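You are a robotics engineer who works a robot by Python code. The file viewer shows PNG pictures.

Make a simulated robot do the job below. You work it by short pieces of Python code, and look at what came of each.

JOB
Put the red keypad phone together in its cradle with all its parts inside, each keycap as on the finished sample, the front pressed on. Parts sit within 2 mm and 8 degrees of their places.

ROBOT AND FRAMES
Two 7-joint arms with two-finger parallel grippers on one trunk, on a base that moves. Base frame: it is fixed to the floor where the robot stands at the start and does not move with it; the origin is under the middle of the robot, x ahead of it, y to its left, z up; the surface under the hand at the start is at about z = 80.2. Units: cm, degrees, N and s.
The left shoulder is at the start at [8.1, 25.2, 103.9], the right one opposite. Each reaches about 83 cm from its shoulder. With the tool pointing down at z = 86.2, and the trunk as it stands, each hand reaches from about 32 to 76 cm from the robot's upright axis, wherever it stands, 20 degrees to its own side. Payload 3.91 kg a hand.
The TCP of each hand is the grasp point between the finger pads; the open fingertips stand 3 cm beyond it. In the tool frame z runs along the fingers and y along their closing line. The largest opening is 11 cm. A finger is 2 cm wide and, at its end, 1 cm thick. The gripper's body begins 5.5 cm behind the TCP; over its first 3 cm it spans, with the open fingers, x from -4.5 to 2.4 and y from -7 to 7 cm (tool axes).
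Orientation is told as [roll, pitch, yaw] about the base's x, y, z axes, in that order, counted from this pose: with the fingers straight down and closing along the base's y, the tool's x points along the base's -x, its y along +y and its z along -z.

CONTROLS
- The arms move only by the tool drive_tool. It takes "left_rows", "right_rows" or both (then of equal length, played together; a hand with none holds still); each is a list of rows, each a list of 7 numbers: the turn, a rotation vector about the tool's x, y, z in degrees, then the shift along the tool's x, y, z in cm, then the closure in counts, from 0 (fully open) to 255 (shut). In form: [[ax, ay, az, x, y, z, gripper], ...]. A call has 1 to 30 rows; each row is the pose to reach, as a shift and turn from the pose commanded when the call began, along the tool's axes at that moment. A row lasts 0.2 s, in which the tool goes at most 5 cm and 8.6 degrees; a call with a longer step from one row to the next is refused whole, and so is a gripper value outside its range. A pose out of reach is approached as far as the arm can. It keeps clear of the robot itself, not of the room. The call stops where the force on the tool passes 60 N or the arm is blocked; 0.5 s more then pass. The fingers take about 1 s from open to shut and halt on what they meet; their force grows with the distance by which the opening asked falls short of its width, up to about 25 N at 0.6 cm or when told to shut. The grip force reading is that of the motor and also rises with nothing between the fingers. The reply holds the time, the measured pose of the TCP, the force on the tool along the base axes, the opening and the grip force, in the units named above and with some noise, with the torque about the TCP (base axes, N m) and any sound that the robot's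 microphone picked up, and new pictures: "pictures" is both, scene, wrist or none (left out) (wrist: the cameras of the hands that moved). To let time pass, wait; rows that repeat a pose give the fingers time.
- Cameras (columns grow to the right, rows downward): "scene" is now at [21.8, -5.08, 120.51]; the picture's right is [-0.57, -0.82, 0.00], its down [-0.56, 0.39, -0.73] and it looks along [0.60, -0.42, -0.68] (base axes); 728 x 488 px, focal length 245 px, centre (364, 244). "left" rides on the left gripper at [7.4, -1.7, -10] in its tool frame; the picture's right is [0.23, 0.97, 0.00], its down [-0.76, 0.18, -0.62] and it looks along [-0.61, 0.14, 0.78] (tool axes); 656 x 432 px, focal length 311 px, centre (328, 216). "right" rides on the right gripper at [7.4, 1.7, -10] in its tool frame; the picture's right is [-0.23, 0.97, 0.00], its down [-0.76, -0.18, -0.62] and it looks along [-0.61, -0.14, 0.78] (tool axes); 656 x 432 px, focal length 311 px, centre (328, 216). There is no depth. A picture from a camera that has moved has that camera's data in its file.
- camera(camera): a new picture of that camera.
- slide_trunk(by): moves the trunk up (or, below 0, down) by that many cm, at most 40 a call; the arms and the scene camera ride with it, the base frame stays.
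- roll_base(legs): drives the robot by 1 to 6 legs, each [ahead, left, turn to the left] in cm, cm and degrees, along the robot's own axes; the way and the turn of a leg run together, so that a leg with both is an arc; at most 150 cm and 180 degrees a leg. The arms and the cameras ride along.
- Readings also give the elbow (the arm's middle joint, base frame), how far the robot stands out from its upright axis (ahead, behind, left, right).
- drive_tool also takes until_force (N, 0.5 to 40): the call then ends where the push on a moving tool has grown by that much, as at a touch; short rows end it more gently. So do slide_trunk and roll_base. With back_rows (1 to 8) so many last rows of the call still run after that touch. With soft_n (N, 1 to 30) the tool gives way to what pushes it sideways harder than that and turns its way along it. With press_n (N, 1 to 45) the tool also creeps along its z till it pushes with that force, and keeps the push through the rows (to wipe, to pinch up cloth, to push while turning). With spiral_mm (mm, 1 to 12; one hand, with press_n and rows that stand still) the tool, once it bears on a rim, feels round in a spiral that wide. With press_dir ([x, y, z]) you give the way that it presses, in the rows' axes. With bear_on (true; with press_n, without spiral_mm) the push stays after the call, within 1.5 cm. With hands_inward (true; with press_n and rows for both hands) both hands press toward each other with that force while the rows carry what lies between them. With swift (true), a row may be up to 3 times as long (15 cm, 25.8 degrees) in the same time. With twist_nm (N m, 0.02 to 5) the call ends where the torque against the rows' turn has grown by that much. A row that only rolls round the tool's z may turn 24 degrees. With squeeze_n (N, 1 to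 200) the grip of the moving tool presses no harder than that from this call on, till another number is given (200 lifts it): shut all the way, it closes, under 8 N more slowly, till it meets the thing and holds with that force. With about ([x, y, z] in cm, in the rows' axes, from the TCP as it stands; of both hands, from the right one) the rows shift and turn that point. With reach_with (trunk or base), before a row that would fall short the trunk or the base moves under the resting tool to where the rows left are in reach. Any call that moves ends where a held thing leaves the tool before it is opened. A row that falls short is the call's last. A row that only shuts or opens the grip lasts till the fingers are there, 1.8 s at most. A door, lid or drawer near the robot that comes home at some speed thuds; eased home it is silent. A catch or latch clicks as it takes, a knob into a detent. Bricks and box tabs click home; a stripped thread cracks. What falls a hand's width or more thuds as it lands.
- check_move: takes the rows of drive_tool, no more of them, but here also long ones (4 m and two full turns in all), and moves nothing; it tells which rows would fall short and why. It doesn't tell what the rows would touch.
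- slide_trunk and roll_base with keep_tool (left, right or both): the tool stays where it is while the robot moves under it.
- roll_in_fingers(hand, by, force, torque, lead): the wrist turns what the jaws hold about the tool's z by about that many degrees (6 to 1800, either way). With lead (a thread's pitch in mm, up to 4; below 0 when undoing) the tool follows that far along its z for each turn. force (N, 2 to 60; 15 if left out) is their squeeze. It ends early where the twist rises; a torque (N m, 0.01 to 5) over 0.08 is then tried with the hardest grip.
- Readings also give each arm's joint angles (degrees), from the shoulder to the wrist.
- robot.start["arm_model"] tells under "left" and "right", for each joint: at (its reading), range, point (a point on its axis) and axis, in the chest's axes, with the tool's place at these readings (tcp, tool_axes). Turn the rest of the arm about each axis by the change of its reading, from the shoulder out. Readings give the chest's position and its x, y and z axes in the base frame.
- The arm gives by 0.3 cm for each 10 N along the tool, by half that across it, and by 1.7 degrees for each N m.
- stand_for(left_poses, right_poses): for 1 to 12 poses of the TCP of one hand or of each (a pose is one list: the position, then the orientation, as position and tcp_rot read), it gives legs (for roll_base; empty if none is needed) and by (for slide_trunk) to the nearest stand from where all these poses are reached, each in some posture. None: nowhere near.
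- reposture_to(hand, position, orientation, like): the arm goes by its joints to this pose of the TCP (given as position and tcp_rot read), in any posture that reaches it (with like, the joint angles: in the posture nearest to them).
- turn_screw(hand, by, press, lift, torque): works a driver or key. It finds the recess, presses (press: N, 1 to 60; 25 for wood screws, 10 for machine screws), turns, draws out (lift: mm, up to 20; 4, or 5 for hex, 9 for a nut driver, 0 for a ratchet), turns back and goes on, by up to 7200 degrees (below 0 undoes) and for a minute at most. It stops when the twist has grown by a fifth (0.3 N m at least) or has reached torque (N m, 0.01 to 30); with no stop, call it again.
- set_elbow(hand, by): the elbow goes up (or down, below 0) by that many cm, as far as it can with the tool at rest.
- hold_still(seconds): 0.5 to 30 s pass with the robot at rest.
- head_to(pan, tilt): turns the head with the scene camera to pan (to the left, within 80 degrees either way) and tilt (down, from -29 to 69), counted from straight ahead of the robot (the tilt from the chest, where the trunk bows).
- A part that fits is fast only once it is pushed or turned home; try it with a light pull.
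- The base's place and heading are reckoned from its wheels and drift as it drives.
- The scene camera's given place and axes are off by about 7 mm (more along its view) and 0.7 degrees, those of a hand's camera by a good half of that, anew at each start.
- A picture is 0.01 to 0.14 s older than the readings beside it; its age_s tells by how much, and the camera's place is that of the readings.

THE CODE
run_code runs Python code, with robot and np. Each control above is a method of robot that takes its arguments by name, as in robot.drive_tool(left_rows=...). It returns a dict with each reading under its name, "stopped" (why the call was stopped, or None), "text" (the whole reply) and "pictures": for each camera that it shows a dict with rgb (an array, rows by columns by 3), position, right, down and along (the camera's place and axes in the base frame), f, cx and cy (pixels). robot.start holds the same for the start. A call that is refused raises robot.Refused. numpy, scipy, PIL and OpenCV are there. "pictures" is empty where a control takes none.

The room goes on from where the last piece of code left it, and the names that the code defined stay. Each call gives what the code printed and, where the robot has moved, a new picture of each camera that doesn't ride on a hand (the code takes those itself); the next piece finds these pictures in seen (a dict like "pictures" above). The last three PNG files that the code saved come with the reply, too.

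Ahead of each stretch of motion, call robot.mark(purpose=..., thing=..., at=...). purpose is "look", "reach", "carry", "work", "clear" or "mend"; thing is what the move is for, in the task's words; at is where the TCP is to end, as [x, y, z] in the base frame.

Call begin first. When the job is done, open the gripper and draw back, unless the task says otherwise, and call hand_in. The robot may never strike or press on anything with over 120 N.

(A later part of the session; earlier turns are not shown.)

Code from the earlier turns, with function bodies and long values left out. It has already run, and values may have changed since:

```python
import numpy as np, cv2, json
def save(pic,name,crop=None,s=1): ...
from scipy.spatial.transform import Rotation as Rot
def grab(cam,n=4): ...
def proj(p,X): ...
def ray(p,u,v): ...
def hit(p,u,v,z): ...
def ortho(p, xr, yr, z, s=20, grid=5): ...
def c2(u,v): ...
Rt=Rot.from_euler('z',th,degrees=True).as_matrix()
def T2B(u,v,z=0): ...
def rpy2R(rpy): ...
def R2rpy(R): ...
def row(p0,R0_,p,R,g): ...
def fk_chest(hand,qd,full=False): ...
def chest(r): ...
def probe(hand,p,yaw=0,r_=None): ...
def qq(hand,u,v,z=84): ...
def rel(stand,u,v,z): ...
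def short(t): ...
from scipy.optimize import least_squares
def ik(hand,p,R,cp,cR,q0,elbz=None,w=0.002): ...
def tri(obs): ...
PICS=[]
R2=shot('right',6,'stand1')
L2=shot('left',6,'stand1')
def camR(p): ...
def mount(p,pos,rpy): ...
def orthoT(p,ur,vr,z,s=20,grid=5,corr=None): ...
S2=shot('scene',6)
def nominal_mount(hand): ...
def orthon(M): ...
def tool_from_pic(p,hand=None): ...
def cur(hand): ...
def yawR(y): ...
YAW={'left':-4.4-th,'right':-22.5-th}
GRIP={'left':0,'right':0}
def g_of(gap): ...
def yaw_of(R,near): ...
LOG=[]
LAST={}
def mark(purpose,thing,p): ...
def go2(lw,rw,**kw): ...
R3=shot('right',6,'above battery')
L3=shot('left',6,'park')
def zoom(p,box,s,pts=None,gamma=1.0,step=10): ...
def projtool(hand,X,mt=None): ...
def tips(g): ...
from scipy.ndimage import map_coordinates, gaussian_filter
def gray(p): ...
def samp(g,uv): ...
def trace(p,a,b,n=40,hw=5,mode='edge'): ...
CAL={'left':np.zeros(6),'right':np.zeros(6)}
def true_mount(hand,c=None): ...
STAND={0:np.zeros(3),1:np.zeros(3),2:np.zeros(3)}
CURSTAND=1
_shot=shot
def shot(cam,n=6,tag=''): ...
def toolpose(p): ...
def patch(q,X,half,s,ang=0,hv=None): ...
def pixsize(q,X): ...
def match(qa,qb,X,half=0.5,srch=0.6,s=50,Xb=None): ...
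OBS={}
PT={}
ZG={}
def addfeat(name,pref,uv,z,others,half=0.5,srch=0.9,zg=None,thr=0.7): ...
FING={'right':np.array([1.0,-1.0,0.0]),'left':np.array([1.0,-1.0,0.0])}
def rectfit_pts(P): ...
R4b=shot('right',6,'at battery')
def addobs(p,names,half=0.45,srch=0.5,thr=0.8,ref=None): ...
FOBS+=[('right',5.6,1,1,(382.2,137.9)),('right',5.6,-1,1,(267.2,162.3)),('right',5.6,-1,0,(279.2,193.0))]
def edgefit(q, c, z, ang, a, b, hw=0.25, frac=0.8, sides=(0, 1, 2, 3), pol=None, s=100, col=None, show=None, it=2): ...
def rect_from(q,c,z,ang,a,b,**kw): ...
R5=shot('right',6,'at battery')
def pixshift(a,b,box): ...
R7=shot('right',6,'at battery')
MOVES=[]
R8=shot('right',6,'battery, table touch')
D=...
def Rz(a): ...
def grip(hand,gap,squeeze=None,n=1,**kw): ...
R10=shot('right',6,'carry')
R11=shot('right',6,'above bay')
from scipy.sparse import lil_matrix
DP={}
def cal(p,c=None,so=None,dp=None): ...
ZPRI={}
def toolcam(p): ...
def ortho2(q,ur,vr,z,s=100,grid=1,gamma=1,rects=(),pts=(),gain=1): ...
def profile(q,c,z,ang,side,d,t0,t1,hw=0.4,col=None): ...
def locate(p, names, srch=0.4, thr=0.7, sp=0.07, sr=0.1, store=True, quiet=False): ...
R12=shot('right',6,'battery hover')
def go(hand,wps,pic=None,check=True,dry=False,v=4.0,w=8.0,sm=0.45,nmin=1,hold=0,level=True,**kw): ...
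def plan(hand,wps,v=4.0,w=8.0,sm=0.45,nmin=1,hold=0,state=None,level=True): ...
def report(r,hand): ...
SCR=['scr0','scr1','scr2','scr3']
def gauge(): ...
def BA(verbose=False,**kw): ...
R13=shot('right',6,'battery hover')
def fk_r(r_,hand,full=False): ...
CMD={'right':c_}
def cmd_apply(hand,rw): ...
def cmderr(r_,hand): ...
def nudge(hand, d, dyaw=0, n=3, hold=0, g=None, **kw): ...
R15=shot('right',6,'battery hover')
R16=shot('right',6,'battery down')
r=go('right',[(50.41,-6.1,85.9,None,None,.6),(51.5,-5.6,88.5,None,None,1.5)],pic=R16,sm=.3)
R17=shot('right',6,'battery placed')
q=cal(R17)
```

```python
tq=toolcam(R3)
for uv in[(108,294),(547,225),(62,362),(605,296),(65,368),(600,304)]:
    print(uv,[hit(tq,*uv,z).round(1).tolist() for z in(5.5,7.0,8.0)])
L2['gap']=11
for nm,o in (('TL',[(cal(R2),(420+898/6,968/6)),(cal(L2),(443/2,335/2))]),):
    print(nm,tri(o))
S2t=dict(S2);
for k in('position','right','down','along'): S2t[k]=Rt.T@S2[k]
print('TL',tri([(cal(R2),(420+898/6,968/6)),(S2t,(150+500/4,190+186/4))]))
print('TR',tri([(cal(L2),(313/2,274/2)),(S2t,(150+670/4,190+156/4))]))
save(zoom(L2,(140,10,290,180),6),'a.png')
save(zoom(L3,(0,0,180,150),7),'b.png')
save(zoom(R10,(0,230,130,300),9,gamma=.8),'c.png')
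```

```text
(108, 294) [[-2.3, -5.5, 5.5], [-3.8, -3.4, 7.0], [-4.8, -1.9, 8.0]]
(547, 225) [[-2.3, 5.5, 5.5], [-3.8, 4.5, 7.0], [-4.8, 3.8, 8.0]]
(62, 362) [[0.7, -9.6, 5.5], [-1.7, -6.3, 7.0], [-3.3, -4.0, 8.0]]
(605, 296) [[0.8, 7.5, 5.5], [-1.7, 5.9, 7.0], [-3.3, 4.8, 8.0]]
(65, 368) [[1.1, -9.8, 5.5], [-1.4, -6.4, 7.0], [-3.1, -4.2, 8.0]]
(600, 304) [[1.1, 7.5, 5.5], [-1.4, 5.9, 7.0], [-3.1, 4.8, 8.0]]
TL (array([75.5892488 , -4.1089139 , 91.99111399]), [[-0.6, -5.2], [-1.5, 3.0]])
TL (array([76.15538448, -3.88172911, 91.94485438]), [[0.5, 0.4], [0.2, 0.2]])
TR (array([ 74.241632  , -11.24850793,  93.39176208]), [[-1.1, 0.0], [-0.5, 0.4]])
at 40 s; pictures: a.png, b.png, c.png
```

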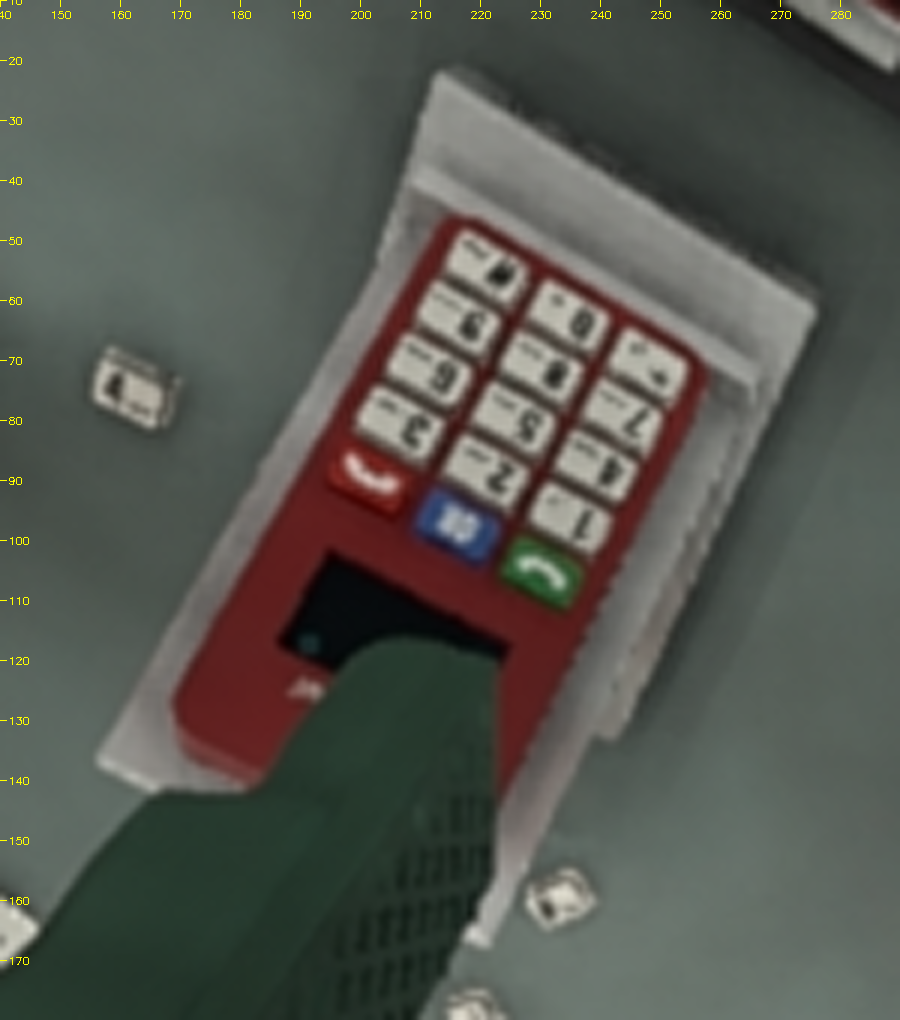

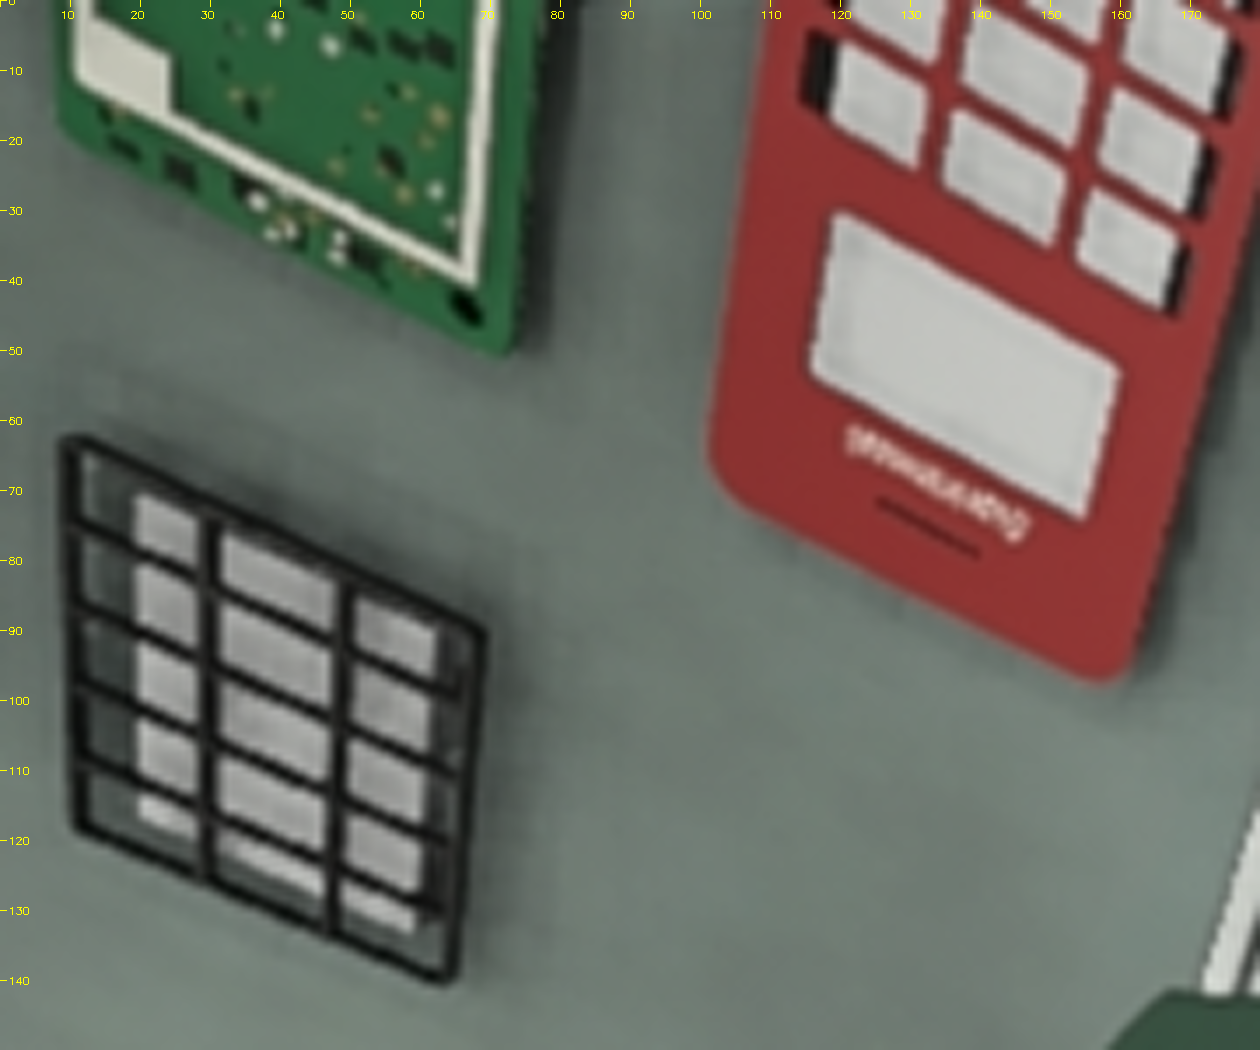

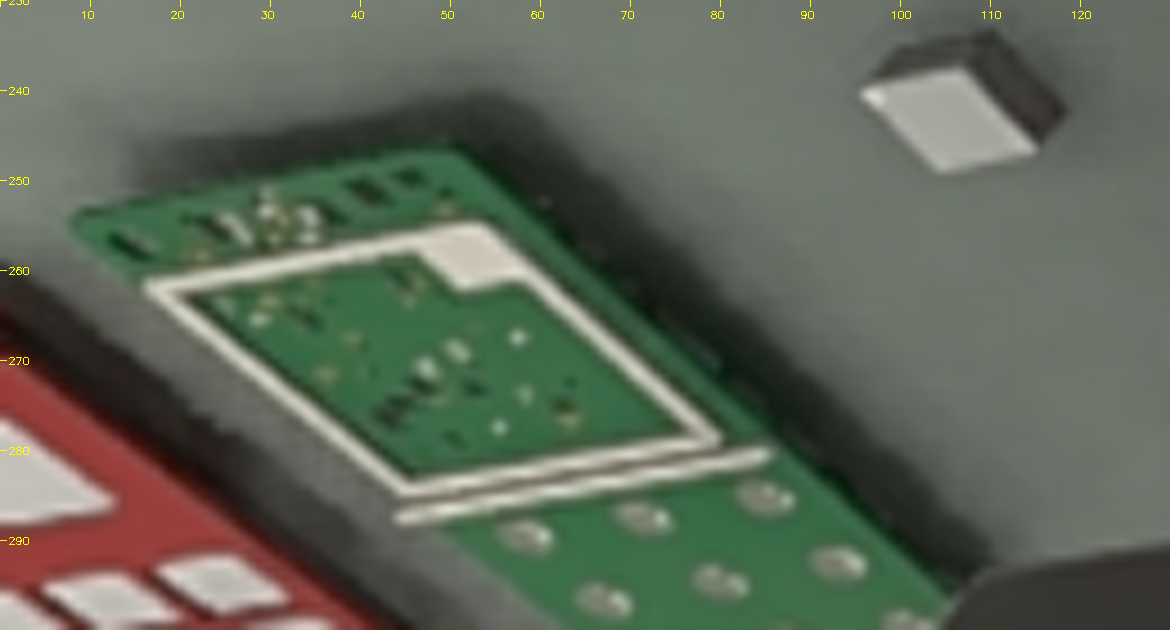

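```python
def shot(cam,n=6,tag=''):
    p=_shot(cam,n,tag);p['stand']=CURSTAND
    if cam!='scene':
        r_=LAST['r'];p['gap']=r_[cam+'_finger_gap'];p['raw']=tool_from_pic(p);p['tp']=fk_r(r_,cam);p['q']=r_[cam+'_joint angles'];p['fk']=True
    return p
def cur(hand): return fk_r(LAST['r'],hand)
def report(r,hand):
    LAST['r']=r;p,R=cur(hand); YAW[hand]=yaw_of(R,YAW[hand])
    LOG.append((hand,Rt.T@np.array(r[hand+'_position']),Rt.T@rpy2R(r[hand+'_tcp_rot']),p,R))
    print('%s t=%.1f p=%s rpy=%s yaw=%.2f gap=%s gf=%s F=%s el=%s q=%s %s'%(hand,r['time_s'],p.round(2),R2rpy(R)[:2].round(2),YAW[hand],r[hand+'_finger_gap'],r[hand+'_grip_force'],(Rt.T@np.array(r[hand+'_ft_force'])).round(1),(Rt.T@np.array(r[hand+'_elbow'])).round(0),np.round(r[hand+'_joint angles']).astype(int).tolist(),(r['stopped'] or '')[:110]))
    known=set(robot.start.keys())
    extra={k:v for k,v in r.items() if k not in known and 'joints allow' not in k and not k.startswith('stopped') and not(k.endswith('mean force') and not k.startswith(hand))}
    if extra: print('   extra:',extra)
def nudge(hand,d,dyaw=0,n=3,hold=0,g=None,**kw):
    r0=LAST['r'];p0,R,J=fk_r(r0,hand,True);Z=Rz(-STAND[CURSTAND][2]);rows=[];g=GRIP[hand] if g is None else g
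    for i in range(1,n+1):
        t=i/n;t=0.5*t+0.5*(1-np.cos(np.pi*t))/2
        rows.append([*(R.T@np.array([0,0,dyaw*t])).round(3).tolist(),*(R.T@Z@np.array(d,float)*t).round(4).tolist(),g])
    rows+=[rows[-1]]*hold
    r=robot.drive_tool(**{hand+'_rows':rows},**kw);GRIP[hand]=g;report(r,hand)
    p1,R1_=fk_r(r,hand)
    print('   asked',np.round(d,3),round(dyaw,2),'fk moved',(p1-p0).round(3),round(Rot.from_matrix(R1_@R.T).as_rotvec(degrees=True)[2],2),'dq asked',(np.linalg.pinv(J)@np.r_[d,0,0,dyaw]).round(2),'dq',(np.array(r[hand+'_joint angles'])-r0[hand+'_joint angles']).round(1))
    return r
# use the joint-angle poses for the pictures that have them
def setfk(p,r_):
    old=cal(p);p['raw']=toolpose(p);p['tp']=fk_r(r_,p['cam']);p['fk']=True
    DP[p['id']]=np.r_[old['tp']-p['tp'][0],Rot.from_matrix(old['R']@p['tp'][1].T).as_rotvec(degrees=True)]
for p,m in((R8,0),(R10,2),(R11,3),(R12,4),(R13,5)): setfk(p,MOVES[m][6])
setfk(R17,LAST['r'])
for p,(n,qd,c_,A,i) in zip((R4b,R5,R7),D): setfk(p,{'chest position':c_,'chest axes':A,'right_joint angles':qd})
mark('reach','speaker',(73.02,5.13,83.3))
r=go('right',[(59,5.5,90,225,4),(73.02,5.13,88,180,3.0)],w=8)
R18=shot('right',6,'above speaker');save(zoom(R18,(0,0,656,300),2,step=50),'a.png')
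save(ortho2(cal(R18),(44,78),(0,24),80.9,40,grid=2,gamma=.8),'b.png')
```

```text
right t=42.9 p=[73.01  5.11 88.19] rpy=[-0.23 -0.1 ] yaw=180.09 gap=3.1 gf=0.0 F=[ 0.2  0.2 -0.5] el=[ 66. -25. 107.] q=[131, 9, -94, 73, 97, -89, -98] 
   raw move err [-0.008 -0.018  0.186] 0.09 reading-cam [0.16 0.05 0.02] rows 14
at 43 s; pictures: scene, a.png, b.png
```

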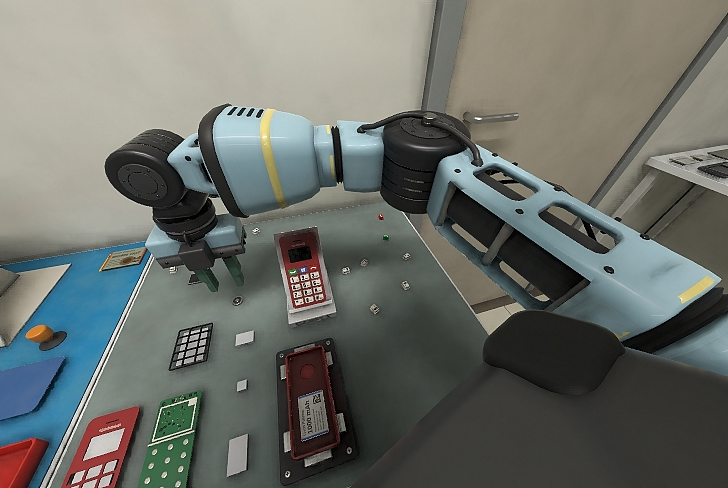

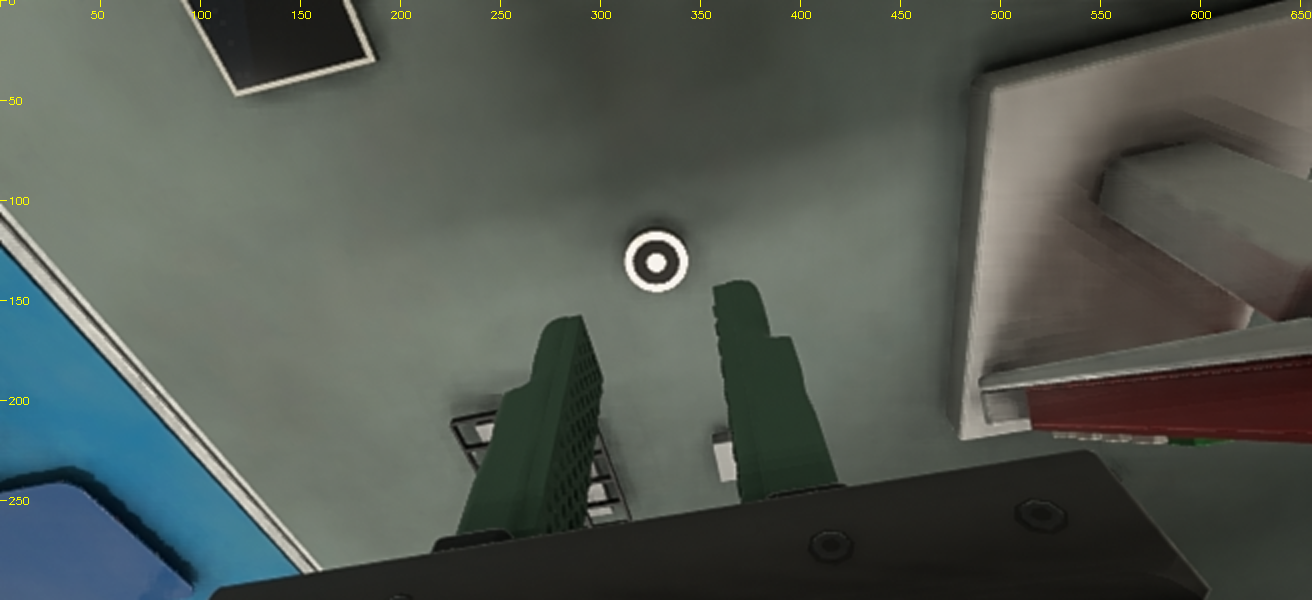

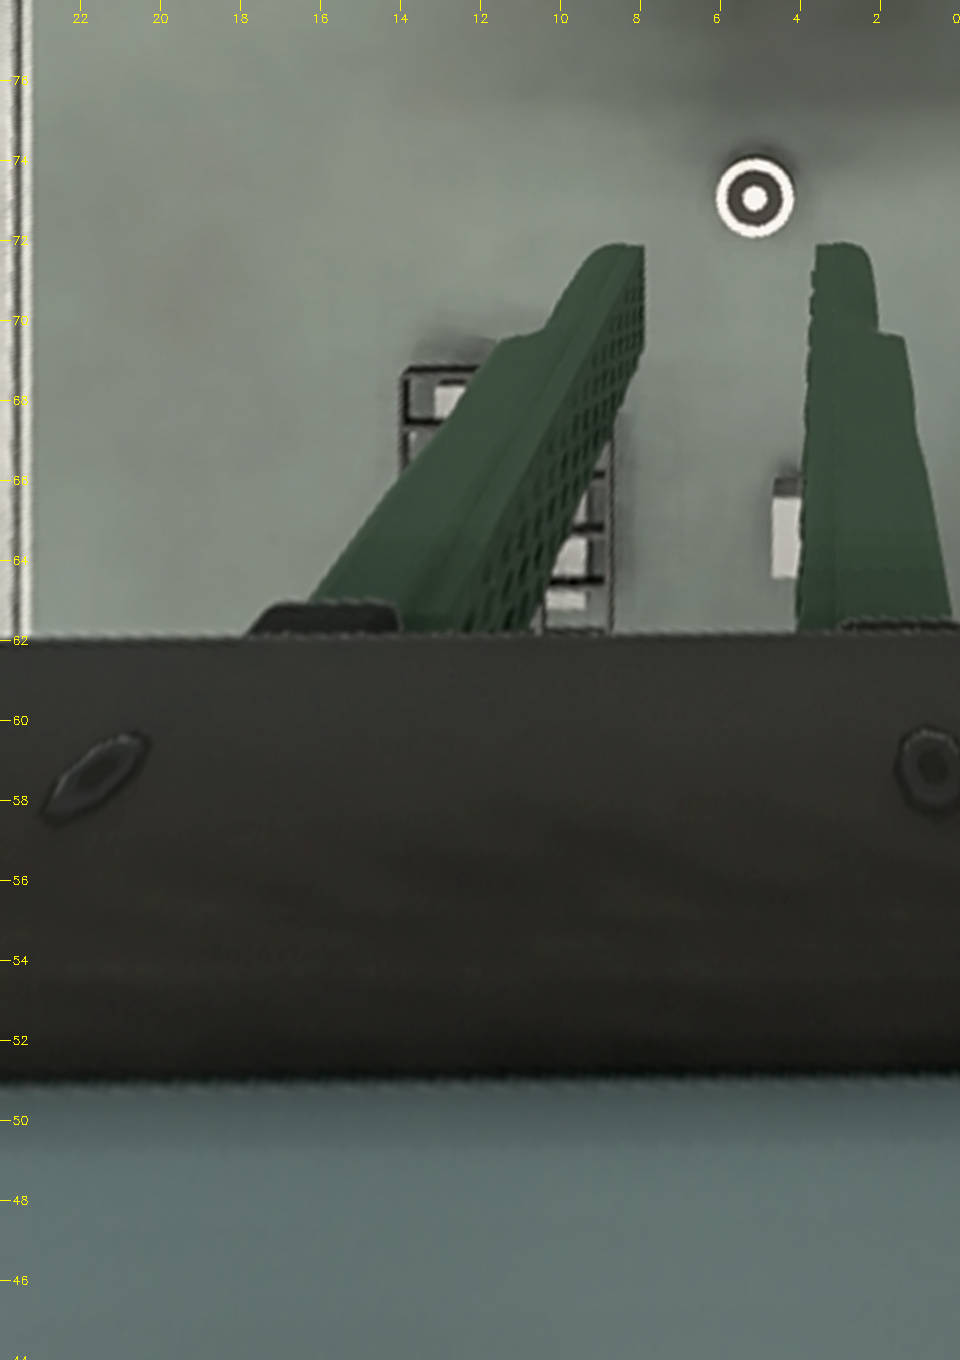

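```python
from scipy.optimize._numdiff import approx_derivative,group_columns
def _BA(verbose=False,fw=1.0,sp=0.1,sr=0.1):
    names=[n for n in OBS if len(OBS[n])>1]; groups=sorted({ZG[n] for n in names if n in ZG})
    ids=sorted({i for n in names for i in OBS[n]}); ng=len(groups);ni=len(ids);o1=24+ng;o2=o1+6*ni
    SIG=np.array([[.045,.045,.06,.08,.08,.07] if PICS[i].get('fk') else [sp]*3+[sr]*3 for i in ids])
    x0=np.r_[CAL['right'],CAL['left'],STAND[0],STAND[2],FING['right'],FING['left'],[np.mean([PT[n][2] for n in names if ZG.get(n)==g]) for g in groups],np.ravel([DP.get(i,np.zeros(6)) for i in ids]),np.ravel([PT[n] for n in names])]
    idx={i:[k for k,n in enumerate(names) if i in OBS[n]] for i in ids}; uvs={i:np.array([OBS[names[k]][i] for k in idx[i]]) for i in ids}
    zk=[k for k,n in enumerate(names) if n in ZG];zi=[groups.index(ZG[names[k]]) for k in zk];zp=[g for g in groups if g in ZPRI]
    def f(x,det=False):
        C={'right':x[:6],'left':x[6:12]};SO={0:x[12:15],1:np.zeros(3),2:x[15:18]};F={'right':x[18:21],'left':x[21:24]};zg=x[24:o1];dp=x[o1:o2].reshape(-1,6);P=x[o2:].reshape(-1,3);e=[];D={}
        for j,i in enumerate(ids):
            p=PICS[i];q=cal(p,C[p['cam']],SO[p['stand']],dp[j]);d=proj(q,P[idx[i]])-uvs[i];e.append(d.ravel()/0.2);D[i]=d
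        e.append(dp/SIG);e.append((P[zk,2]-zg[zi])/0.01)
        fe=[];TM={h:true_mount(h,C[h]) for h in C}
        for hand,gap,sy,near,uv in FOBS:
            X=[F[hand][0 if near else 1],sy*(gap/2+F[hand][2]),3.0];d=projtool(hand,X,TM[hand])-uv;fe.append(d);e.append(fw*d/(0.4 if near else 1.0))
        for h in C: e+= [C[h]/np.array([.3,.3,.6,.5,.5,.5]),(F[h]-[1,-1,0])/np.array([.15,.15,.1]),[(F[h][0]+F[h][1])/0.03]]
        e+=[SO[0]/1.,SO[2]/1.,[(zg[groups.index(g)]-ZPRI[g][0])/ZPRI[g][1] for g in zp]]
        if det: return D,fe
        return np.concatenate([np.ravel(a) for a in e])
    m=len(f(x0));S=lil_matrix((m,len(x0)),dtype=int);k0=0
    for j,i in enumerate(ids):
        for k in idx[i]:
            S[k0:k0+2,:18]=1;S[k0:k0+2,o1+6*j:o1+6*j+6]=1;S[k0:k0+2,o2+3*k:o2+3*k+3]=1;k0+=2
    for j in range(6*ni): S[k0,o1+j]=1;k0+=1
    for k,g in zip(zk,zi): S[k0,o2+3*k+2]=1;S[k0,24+g]=1;k0+=1
    S[k0:,:o1]=1
    S=S.tocsc();grp=group_columns(S);x=x0.copy()
    for it in range(12):
        e=f(x);J=approx_derivative(f,x,method='2-point',abs_step=1e-5,sparsity=(S,grp)).tocsr();w=1/np.sqrt(1+(e/2.5)**2)
        H=(J.T@J.multiply(w[:,None])).toarray();dx=-np.linalg.solve(H+1e-6*np.eye(len(x)),J.T@(w*e));x+=dx
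        if np.abs(dx).max()<1e-3:break
    sd=np.sqrt(np.diag(np.linalg.inv(H+1e-6*np.eye(len(x)))))
    CAL['right']=x[:6].copy();CAL['left']=x[6:12].copy();STAND[0]=x[12:15].copy();STAND[2]=x[15:18].copy();FING['right']=x[18:21].copy();FING['left']=x[21:24].copy()
    for k,n in enumerate(names): PT[n]=x[o2+3*k:o2+3*k+3].copy()
    for j,i in enumerate(ids): DP[i]=x[o1+6*j:o1+6*j+6].copy()
    D,fe=f(x,True)
    print('R',x[:6].round(3),'sd',sd[:6].round(3));print('L',x[6:12].round(3),'sd',sd[6:12].round(3));print('stands',x[12:18].round(3),'fing',x[18:24].round(3))
    print('z groups',{g:(float(round(x[24+k],3)),float(round(sd[24+k],3))) for k,g in enumerate(groups)})
    print('rms',{i:round(float(np.sqrt((D[i]**2).mean())),2) for i in ids})
    bad=[(names[idx[i][k]],i,D[i][k].round(1).tolist()) for i in ids for k in range(len(idx[i])) if np.abs(D[i][k]).max()>0.7]
    if bad: print('bad',bad)
    if verbose:
        print('fing res',np.round(fe,1).tolist())
        for i in ids: print('  dp',i,DP[i].round(2),PICS[i].get('fk',''))
    if verbose>1:
        for k,n in enumerate(names): print('  ',n,PT[n].round(3),sd[o2+3*k:o2+3*k+3].round(3),len(OBS[n]))
def circfit(q,c,z,rad,hw=0.15,pol=-1,arc=(0,360),col=None):
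    g=gaussian_filter(gray(q) if col is None else q['rgb'].astype(float)@np.array(col),0.5);an=np.radians(np.linspace(*arc,48,endpoint=False));o=np.arange(-hw,hw,.005)
    d=np.stack([np.cos(an),np.sin(an)],1);P=np.array(c[:2])+(rad+o)[None,:,None]*d[:,None]
    G=np.gradient(samp(g,proj(q,np.concatenate([P,np.full(P.shape[:2]+(1,),z)],-1))),axis=1);G=gaussian_filter(G,(0.8,0));G=np.abs(G) if pol is None else G*pol
    rr=rad+o[G.argmax(1)];s=least_squares(lambda x:x[2]+d@x[:2]-rr,[0,0,rad],loss='soft_l1',f_scale=.01)
    return np.array(c[:2])+s.x[:2],round(s.x[2],3),round(float(np.std(s.fun)),3)
cc=circfit(cal(R18),(73.1,5.15),80.6,.95,.2);print(cc,circfit(cal(R18),cc[0],80.6,.28,.12),circfit(cal(R18),cc[0],80.6,.7,.12,pol=1))
cs=circfit(cal(R18),cc[0],80.6,.7,.12,pol=1)[0]
OBS['spk'][R18['id']]=proj(cal(R18),np.r_[cs,80.6])
save(np.hstack([zoom(R2,(585,38,635,78),12,OBS['spk'][R2['id']]),zoom(R18,(303,110,353,150),12,OBS['spk'][R18['id']])]),'a.png')
FOBS+=[('right',3.1,1,1,(356.3,143.3)),('right',3.1,-1,1,(290.8,157.6))]
save(zoom(R18,(270,130,390,210),10,projtool('right',tips(3.1)*[.96,1,1]+[[0,.06,0]]*2*1+[[0,-.06,0]]*2 if False else [[.96,1.61,3],[.96,-1.61,3]],true_mount('right')),.6),'b.png')
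BA(2)
```

```text
(array([72.92500857,  5.15807678]), np.float64(0.969), 0.008) (array([72.91206106,  5.16029141]), np.float64(0.301), 0.005) (array([72.91907258,  5.16241891]), np.float64(0.72), 0.005)
R [ 0.106  0.23  -0.799  0.013 -0.298 -0.166] sd [0.022 0.031 0.044 0.086 0.073 0.061]
L [ 0.  0.  0. -0. -0. -0.] sd [0.3 0.3 0.6 0.5 0.5 0.5]
stands [-0.294  0.198 -0.043  0.    -0.    -0.   ] fing [ 0.966 -0.962  0.088  1.    -1.    -0.   ]
z groups {'batt': (80.682, 0.1), 'key': (81.017, 0.057), 'ris': (80.871, 0.066), 'scr': (81.077, 0.055)}
rms {0: 0.08, 1: 0.05, 4: 0.05, 6: 0.11, 9: 0.05, 11: 0.11, 13: 0.04, 14: 0.03, 15: 0.03, 17: 0.04, 18: 0.09, 19: 0.07, 20: 0.08, 21: 0.08, 22: 0.03, 23: 0.01, 24: 0.12, 25: 0.03}
fing res [[-0.1, -0.0], [-0.1, 0.3], [0.0, 0.2], [0.2, -0.2], [-0.2, -0.0], [0.0, 0.0], [0.1, -0.4], [0.2, -0.0], [-0.2, 0.1], [0.3, 0.5], [0.0, 0.1], [0.1, -0.3]]
  dp 0 [-0.03  0.    0.03 -0.03  0.02  0.01] 
  dp 1 [ 0.04  0.02  0.   -0.01 -0.04  0.07] 
  dp 4 [ 0.03 -0.04  0.18 -0.05 -0.02 -0.  ] 
  dp 6 [ 0.03 -0.    0.04 -0.02 -0.04 -0.02] 
  dp 9 [-0.03  0.04 -0.01  0.01  0.01 -0.01] True
  dp 11 [ 0.01 -0.01 -0.11  0.05  0.01  0.  ] True
  dp 13 [-0.06 -0.08  0.08 -0.    0.    0.01] 
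  dp 14 [ 0.    0.02 -0.02  0.01 -0.   -0.  ] True
  dp 15 [ 0.01 -0.   -0.01 -0.    0.    0.  ] True
  dp 17 [-0.01 -0.   -0.05 -0.03 -0.01  0.02] True
  dp 18 [ 0.01  0.02  0.03 -0.01 -0.01  0.01] True
  dp 19 [ 0.01 -0.03  0.02 -0.04 -0.01  0.02] True
  dp 20 [ 0.03 -0.    0.03  0.04 -0.01 -0.04] True
  dp 21 [-0.1   0.   -0.04  0.04  0.02 -0.07] 
  dp 22 [-0.05  0.01 -0.02  0.02  0.03  0.03] 
  dp 23 [-0.05  0.03  0.03  0.01 -0.   -0.02] 
  dp 24 [-0.01 -0.01  0.03 -0.03  0.03 -0.02] True
  dp 25 [ 0.03 -0.01 -0.02 -0.   -0.01 -0.  ] True
   bt_qr [ 91.912 -16.8    80.682] [0.071 0.039 0.101] 2
   bt_1 [ 89.593 -19.14   80.681] [0.058 0.04  0.1  ] 2
   bt_h [ 90.328 -16.7    80.682] [0.064 0.038 0.101] 2
   green [ 81.953 -28.338  81.017] [0.035 0.043 0.058] 5
   red [ 90.01  -29.875  81.018] [0.041 0.051 0.058] 4
   k9 [ 63.693 -19.269  81.018] [0.025 0.029 0.057] 4
   k6 [ 66.977 -26.905  81.015] [0.03  0.036 0.058] 3
   k4 [ 74.324 -16.449  81.018] [0.031 0.031 0.058] 3
   k7 [ 75.273 -20.81   81.016] [0.033 0.034 0.058] 3
   spk [73.003  5.137 80.658] [0.034 0.034 0.068] 4
   k0 [ 47.549 -32.025  81.016] [0.04  0.054 0.058] 2
   scr0 [45.462 -9.784 81.072] [0.029 0.036 0.056] 3
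   scr1 [45.474 -2.406 81.079] [0.029 0.03  0.055] 9
   scr2 [59.642 -2.471 81.075] [0.025 0.024 0.056] 9
   scr3 [59.644 -9.851 81.083] [0.023 0.026 0.054] 10
   ris_d [64.531  3.313 80.87 ] [0.033 0.033 0.066] 3
   ris_b [49.043  3.385 80.871] [0.034 0.037 0.067] 2
   b2_qr [90.645 -7.432 80.682] [0.066 0.04  0.101] 3
   b2_1 [88.361 -9.841 80.682] [0.053 0.05  0.101] 3
   b2_h [89.374 -7.238 80.681] [0.058 0.039 0.101] 3
   b2_t [ 89.884 -10.109  80.683] [0.061 0.052 0.101] 3
   pcb_sq [56.675  9.682 81.195] [0.037 0.042 0.075] 2
gauge shift [ 0.009 -0.041 -0.129] 0.063
at 43 s; pictures: a.png, b.png
```

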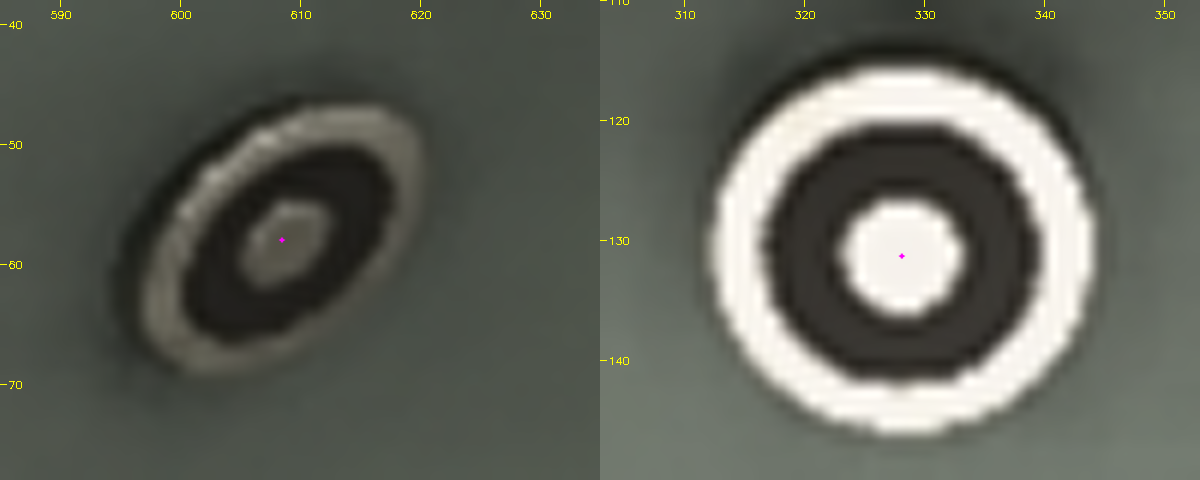

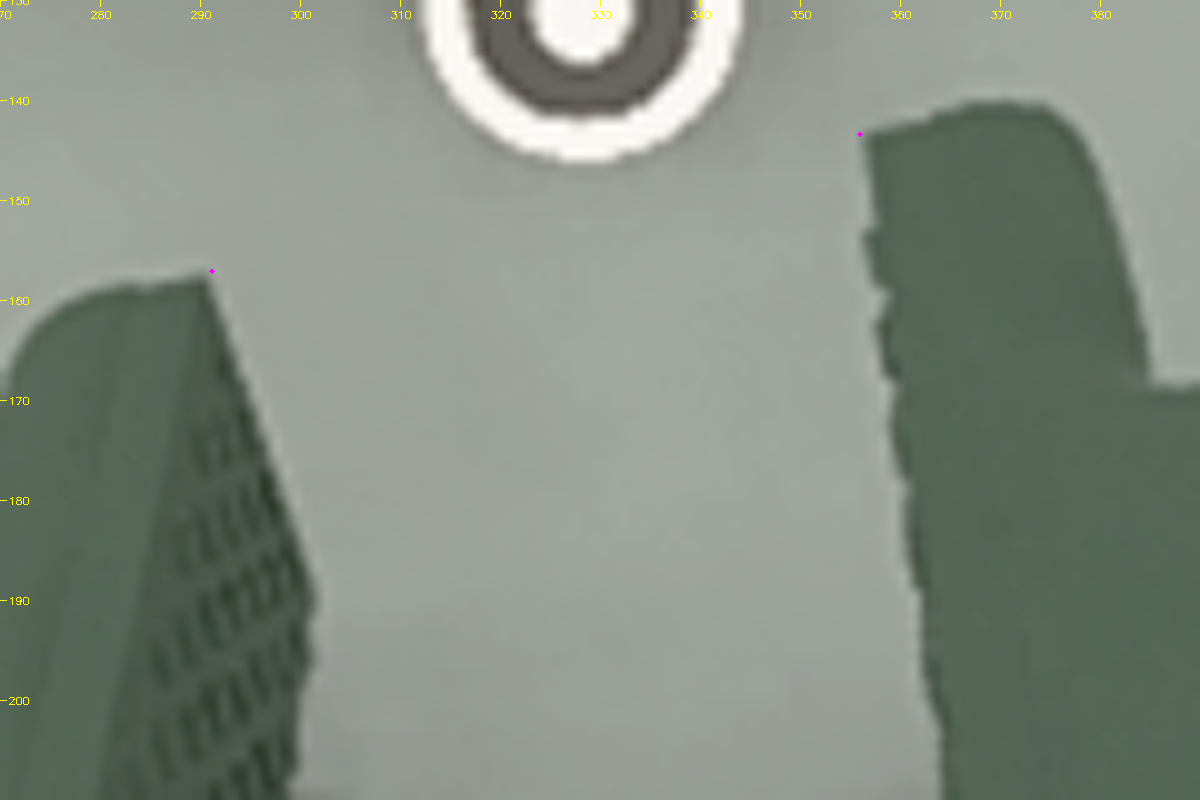

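```python
_BA();G0=gauge();print(G0)
c=circfit(cal(R18),(73.0,5.14),80.66,.72,.12,pol=1)[0];print(c)
r=go('right',[(*c,84.3,180,2.7,1.5),(*c,83.55,180,2.7,.3)],pic=R18,sm=.3,until_force=4)
R19=shot('right',6,'at speaker');save(zoom(R19,(270,130,390,210),10,None,.8),'b.png')
print(circfit(cal(R19),c,80.66,.72,.2,pol=1),cal(R19)['tp'],circfit(toolcam(R19),(0,0),-2.88,.72,.2,pol=1))
```

```text
R [ 0.106  0.23  -0.799  0.013 -0.298 -0.166] sd [0.022 0.031 0.044 0.086 0.073 0.061]
L [ 0.  0.  0. -0. -0. -0.] sd [0.3 0.3 0.6 0.5 0.5 0.5]
stands [-0.294  0.198 -0.043  0.    -0.    -0.   ] fing [ 0.966 -0.962  0.088  1.    -1.    -0.   ]
z groups {'batt': (80.682, 0.1), 'key': (81.017, 0.057), 'ris': (80.871, 0.066), 'scr': (81.077, 0.055)}
rms {0: 0.08, 1: 0.05, 4: 0.05, 6: 0.11, 9: 0.05, 11: 0.11, 13: 0.04, 14: 0.03, 15: 0.03, 17: 0.04, 18: 0.09, 19: 0.07, 20: 0.08, 21: 0.08, 22: 0.03, 23: 0.01, 24: 0.12, 25: 0.03}
(array([52.55566754, -6.12785978, 81.07747585]), np.float64(-0.2682043934853184))
[73.00214409  5.13715024]
right t=45.3 p=[73.04  5.08 83.64] rpy=[-0.14  0.04] yaw=180.00 gap=2.79 gf=0.0 F=[0.6 0.  0.6] el=[ 66. -25. 104.] q=[126, 9, -95, 74, 94, -86, -98] 
   raw move err [ 0.068 -0.068  0.064] -0.0 reading-cam [ 0.05 -0.05  0.04] rows 7
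(array([73.03881246,  5.08297609]), np.float64(0.725), 0.004) [73.04192587  5.07747149 83.6360779 ] (array([-0.04734359,  0.01536144]), np.float64(0.72), 0.003)
at 45 s; pictures: scene, b.png
```

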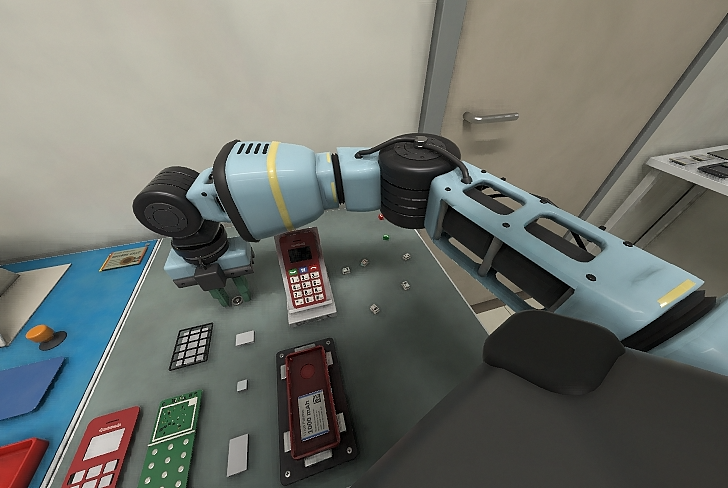

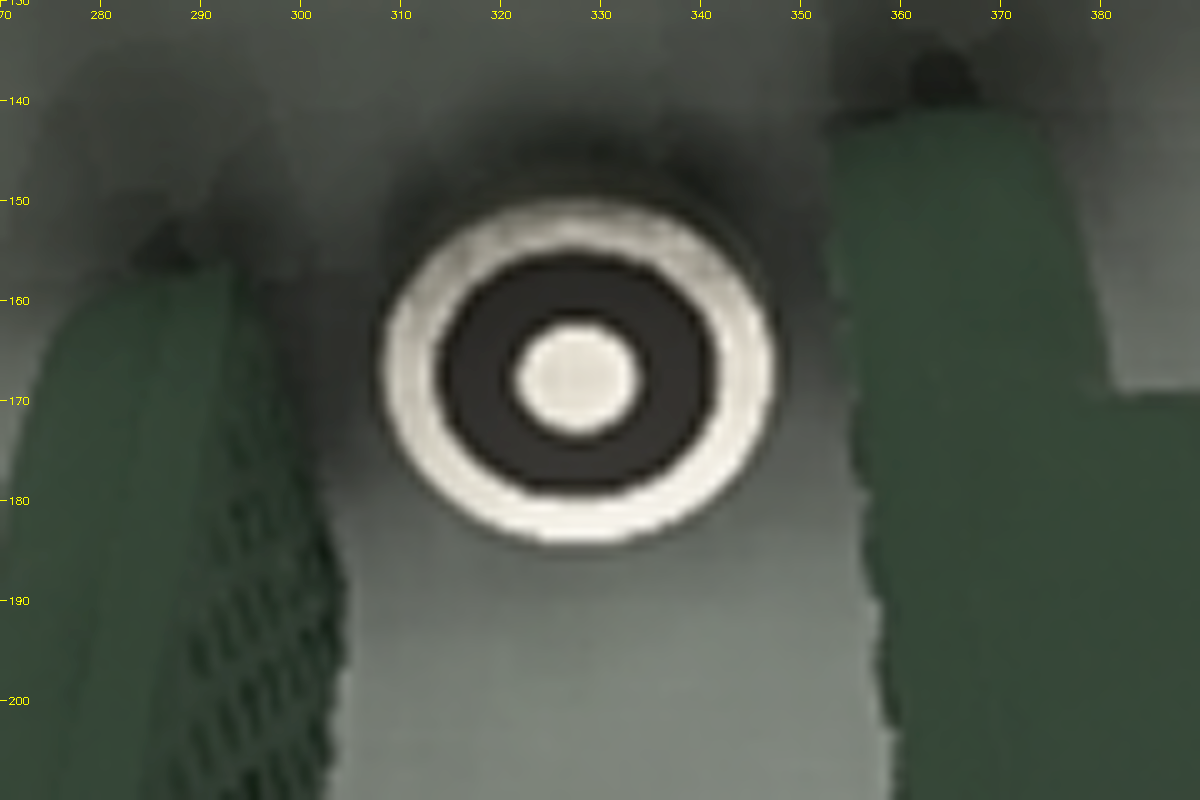

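```python
r=nudge('right',(0,0,-0.2),n=2,until_force=3)
r=grip('right',0,8)
R20=shot('right',6,'speaker held');save(zoom(R20,(270,130,390,210),10,None,.8),'b.png')
for z in(-2.6,-2.7,-2.8): print(z,circfit(toolcam(R20),(0,0),z,.72,.2,pol=1),circfit(toolcam(R20),(0,0),z,.96,.15,pol=-1))
```

```text
right t=46.1 p=[73.11  5.16 83.34] rpy=[-0.13  0.03] yaw=180.01 gap=2.79 gf=0.1 F=[-0.5  0.1 -0.8] el=[ 66. -25. 104.] q=[126, 9, -95, 73, 93, -86, -98] 
   asked [ 0.   0.  -0.2] 0 fk moved [ 0.071  0.082 -0.301] 0.01 dq asked [-0.17 -0.01 -0.1  -0.01 -0.12  0.17  0.  ] dq [-0.3 -0.2 -0.1 -0.4 -0.2  0.2 -0.2]
right t=47.1 p=[73.11  5.16 83.33] rpy=[-0.14  0.03] yaw=180.01 gap=1.96 gf=7.0 F=[-1.  -0.1  0.2] el=[ 66. -25. 104.] q=[126, 9, -95, 73, 93, -86, -98] 
   extra: {'right_mean force': [-0.04, -0.02, -0.16]}
-2.6 (array([0.0453583 , 0.01920165]), np.float64(0.724), 0.007) (array([0.04562546, 0.01200466]), np.float64(0.966), 0.032)
-2.7 (array([0.10230883, 0.00529458]), np.float64(0.726), 0.007) (array([ 0.1023756 , -0.00047526]), np.float64(0.971), 0.036)
-2.8 (array([ 0.15864856, -0.00830502]), np.float64(0.727), 0.01) (array([ 0.14484778, -0.01597362]), np.float64(0.967), 0.035)
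at 47 s; pictures: scene, b.png
```

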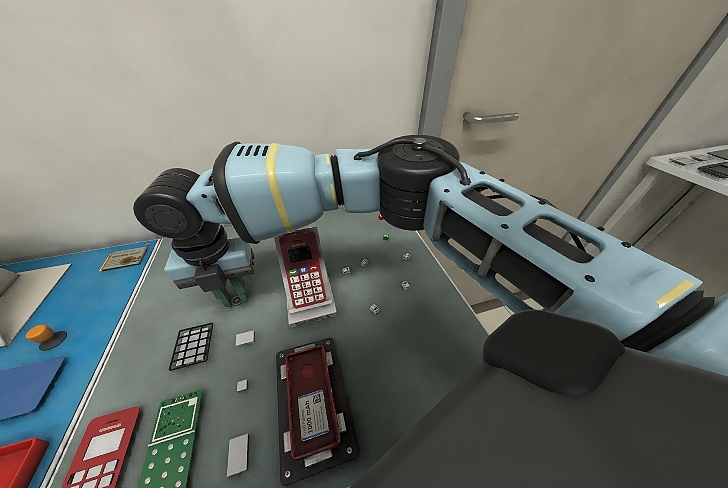

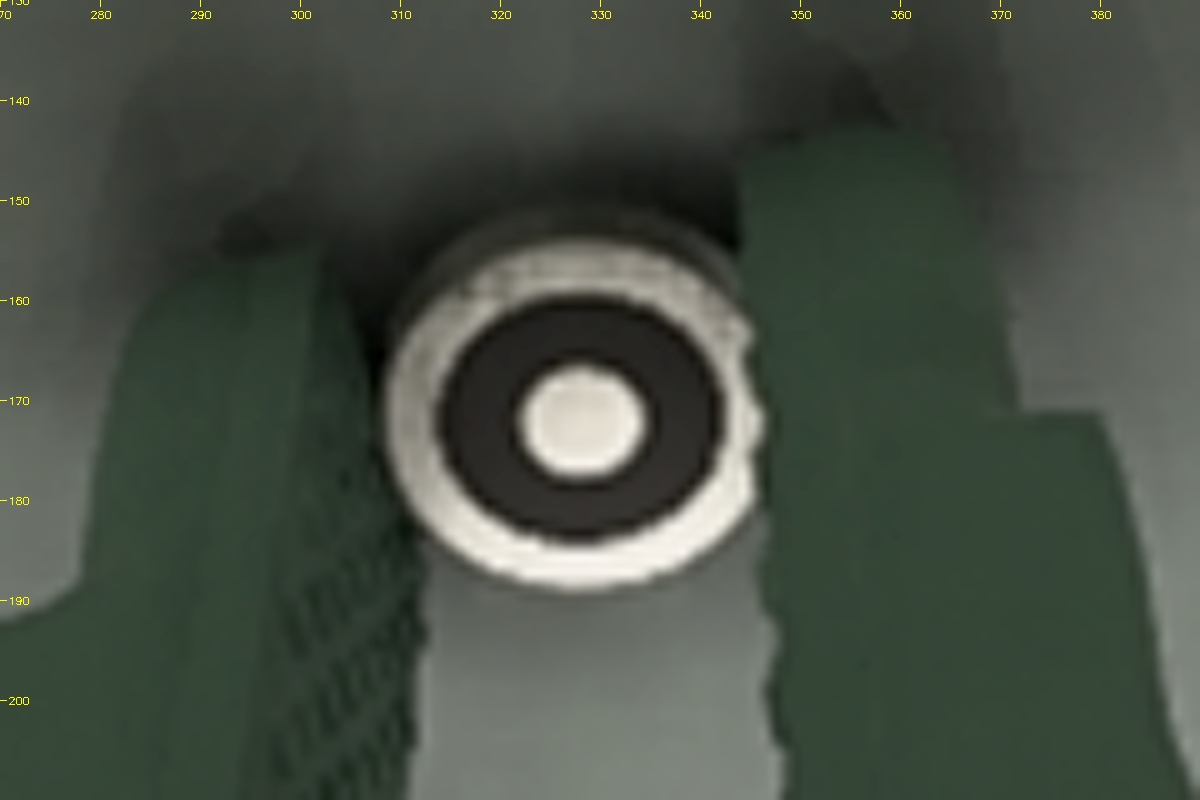

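```python
for p in (R11,R16,R17):
    print(p['id'],circfit(cal(p),(55.99,-6.12),81.75,1.03,.1,pol=None,col=(1,-.5,-.5)))
mark('carry','speaker',(56.07,-6.1,84.8))
r=go('right',[(73,5.2,87,180,None,2),(70,5.2,89,180,None),(59,1,89,180,None),(56.07,-6.11,87.5,180,None),(56.07,-6.11,86.2,180,None,1.2)],hold=2)
R21=shot('right',6,'speaker hover');print(locate(R21,SCR))
q=cal(R21);print(q['tp'],R2rpy(q['R']))
save(zoom(R21,(130,0,560,290),3,None,.7,50),'a.png')
save(ortho2(q,(46,61),(-11,-1),81.75,80,gamma=.6,rects=[(50.39,-6.12,-.1,2.575,1.76),(55.99,-6.12,0,1.03,1.03)]),'b.png')
```

```text
18 (array([55.94732775, -6.08536556]), np.float64(0.978), 0.026)
23 (array([55.93774744, -6.08074534]), np.float64(0.988), 0.03)
24 (array([55.9881954 , -6.06380464]), np.float64(0.99), 0.044)
right t=49.8 p=[56.09 -6.03 86.16] rpy=[ 0.16 -0.19] yaw=179.94 gap=1.95 gf=6.7 F=[ 0.4  0.6 -0.9] el=[ 67. -35. 108.] q=[132, 27, -94, 125, 96, -86, -64] 
   extra: {'right_mean force': [-0.03, -0.19, -0.11]}
   raw move err [ 0.017  0.076 -0.039] -0.06 reading-cam [-0.12 -0.17 -0.03] rows 13
located 28 dp [-0.071 -0.083 -0.003  0.003  0.012  0.067] n 2 rms 0.08 []
['scr2', 'scr3']
[56.01629595 -6.11682319 86.15764893] [   0.15687871   -0.20228725 -179.99653326]
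at 50 s; pictures: scene, a.png, b.png
```

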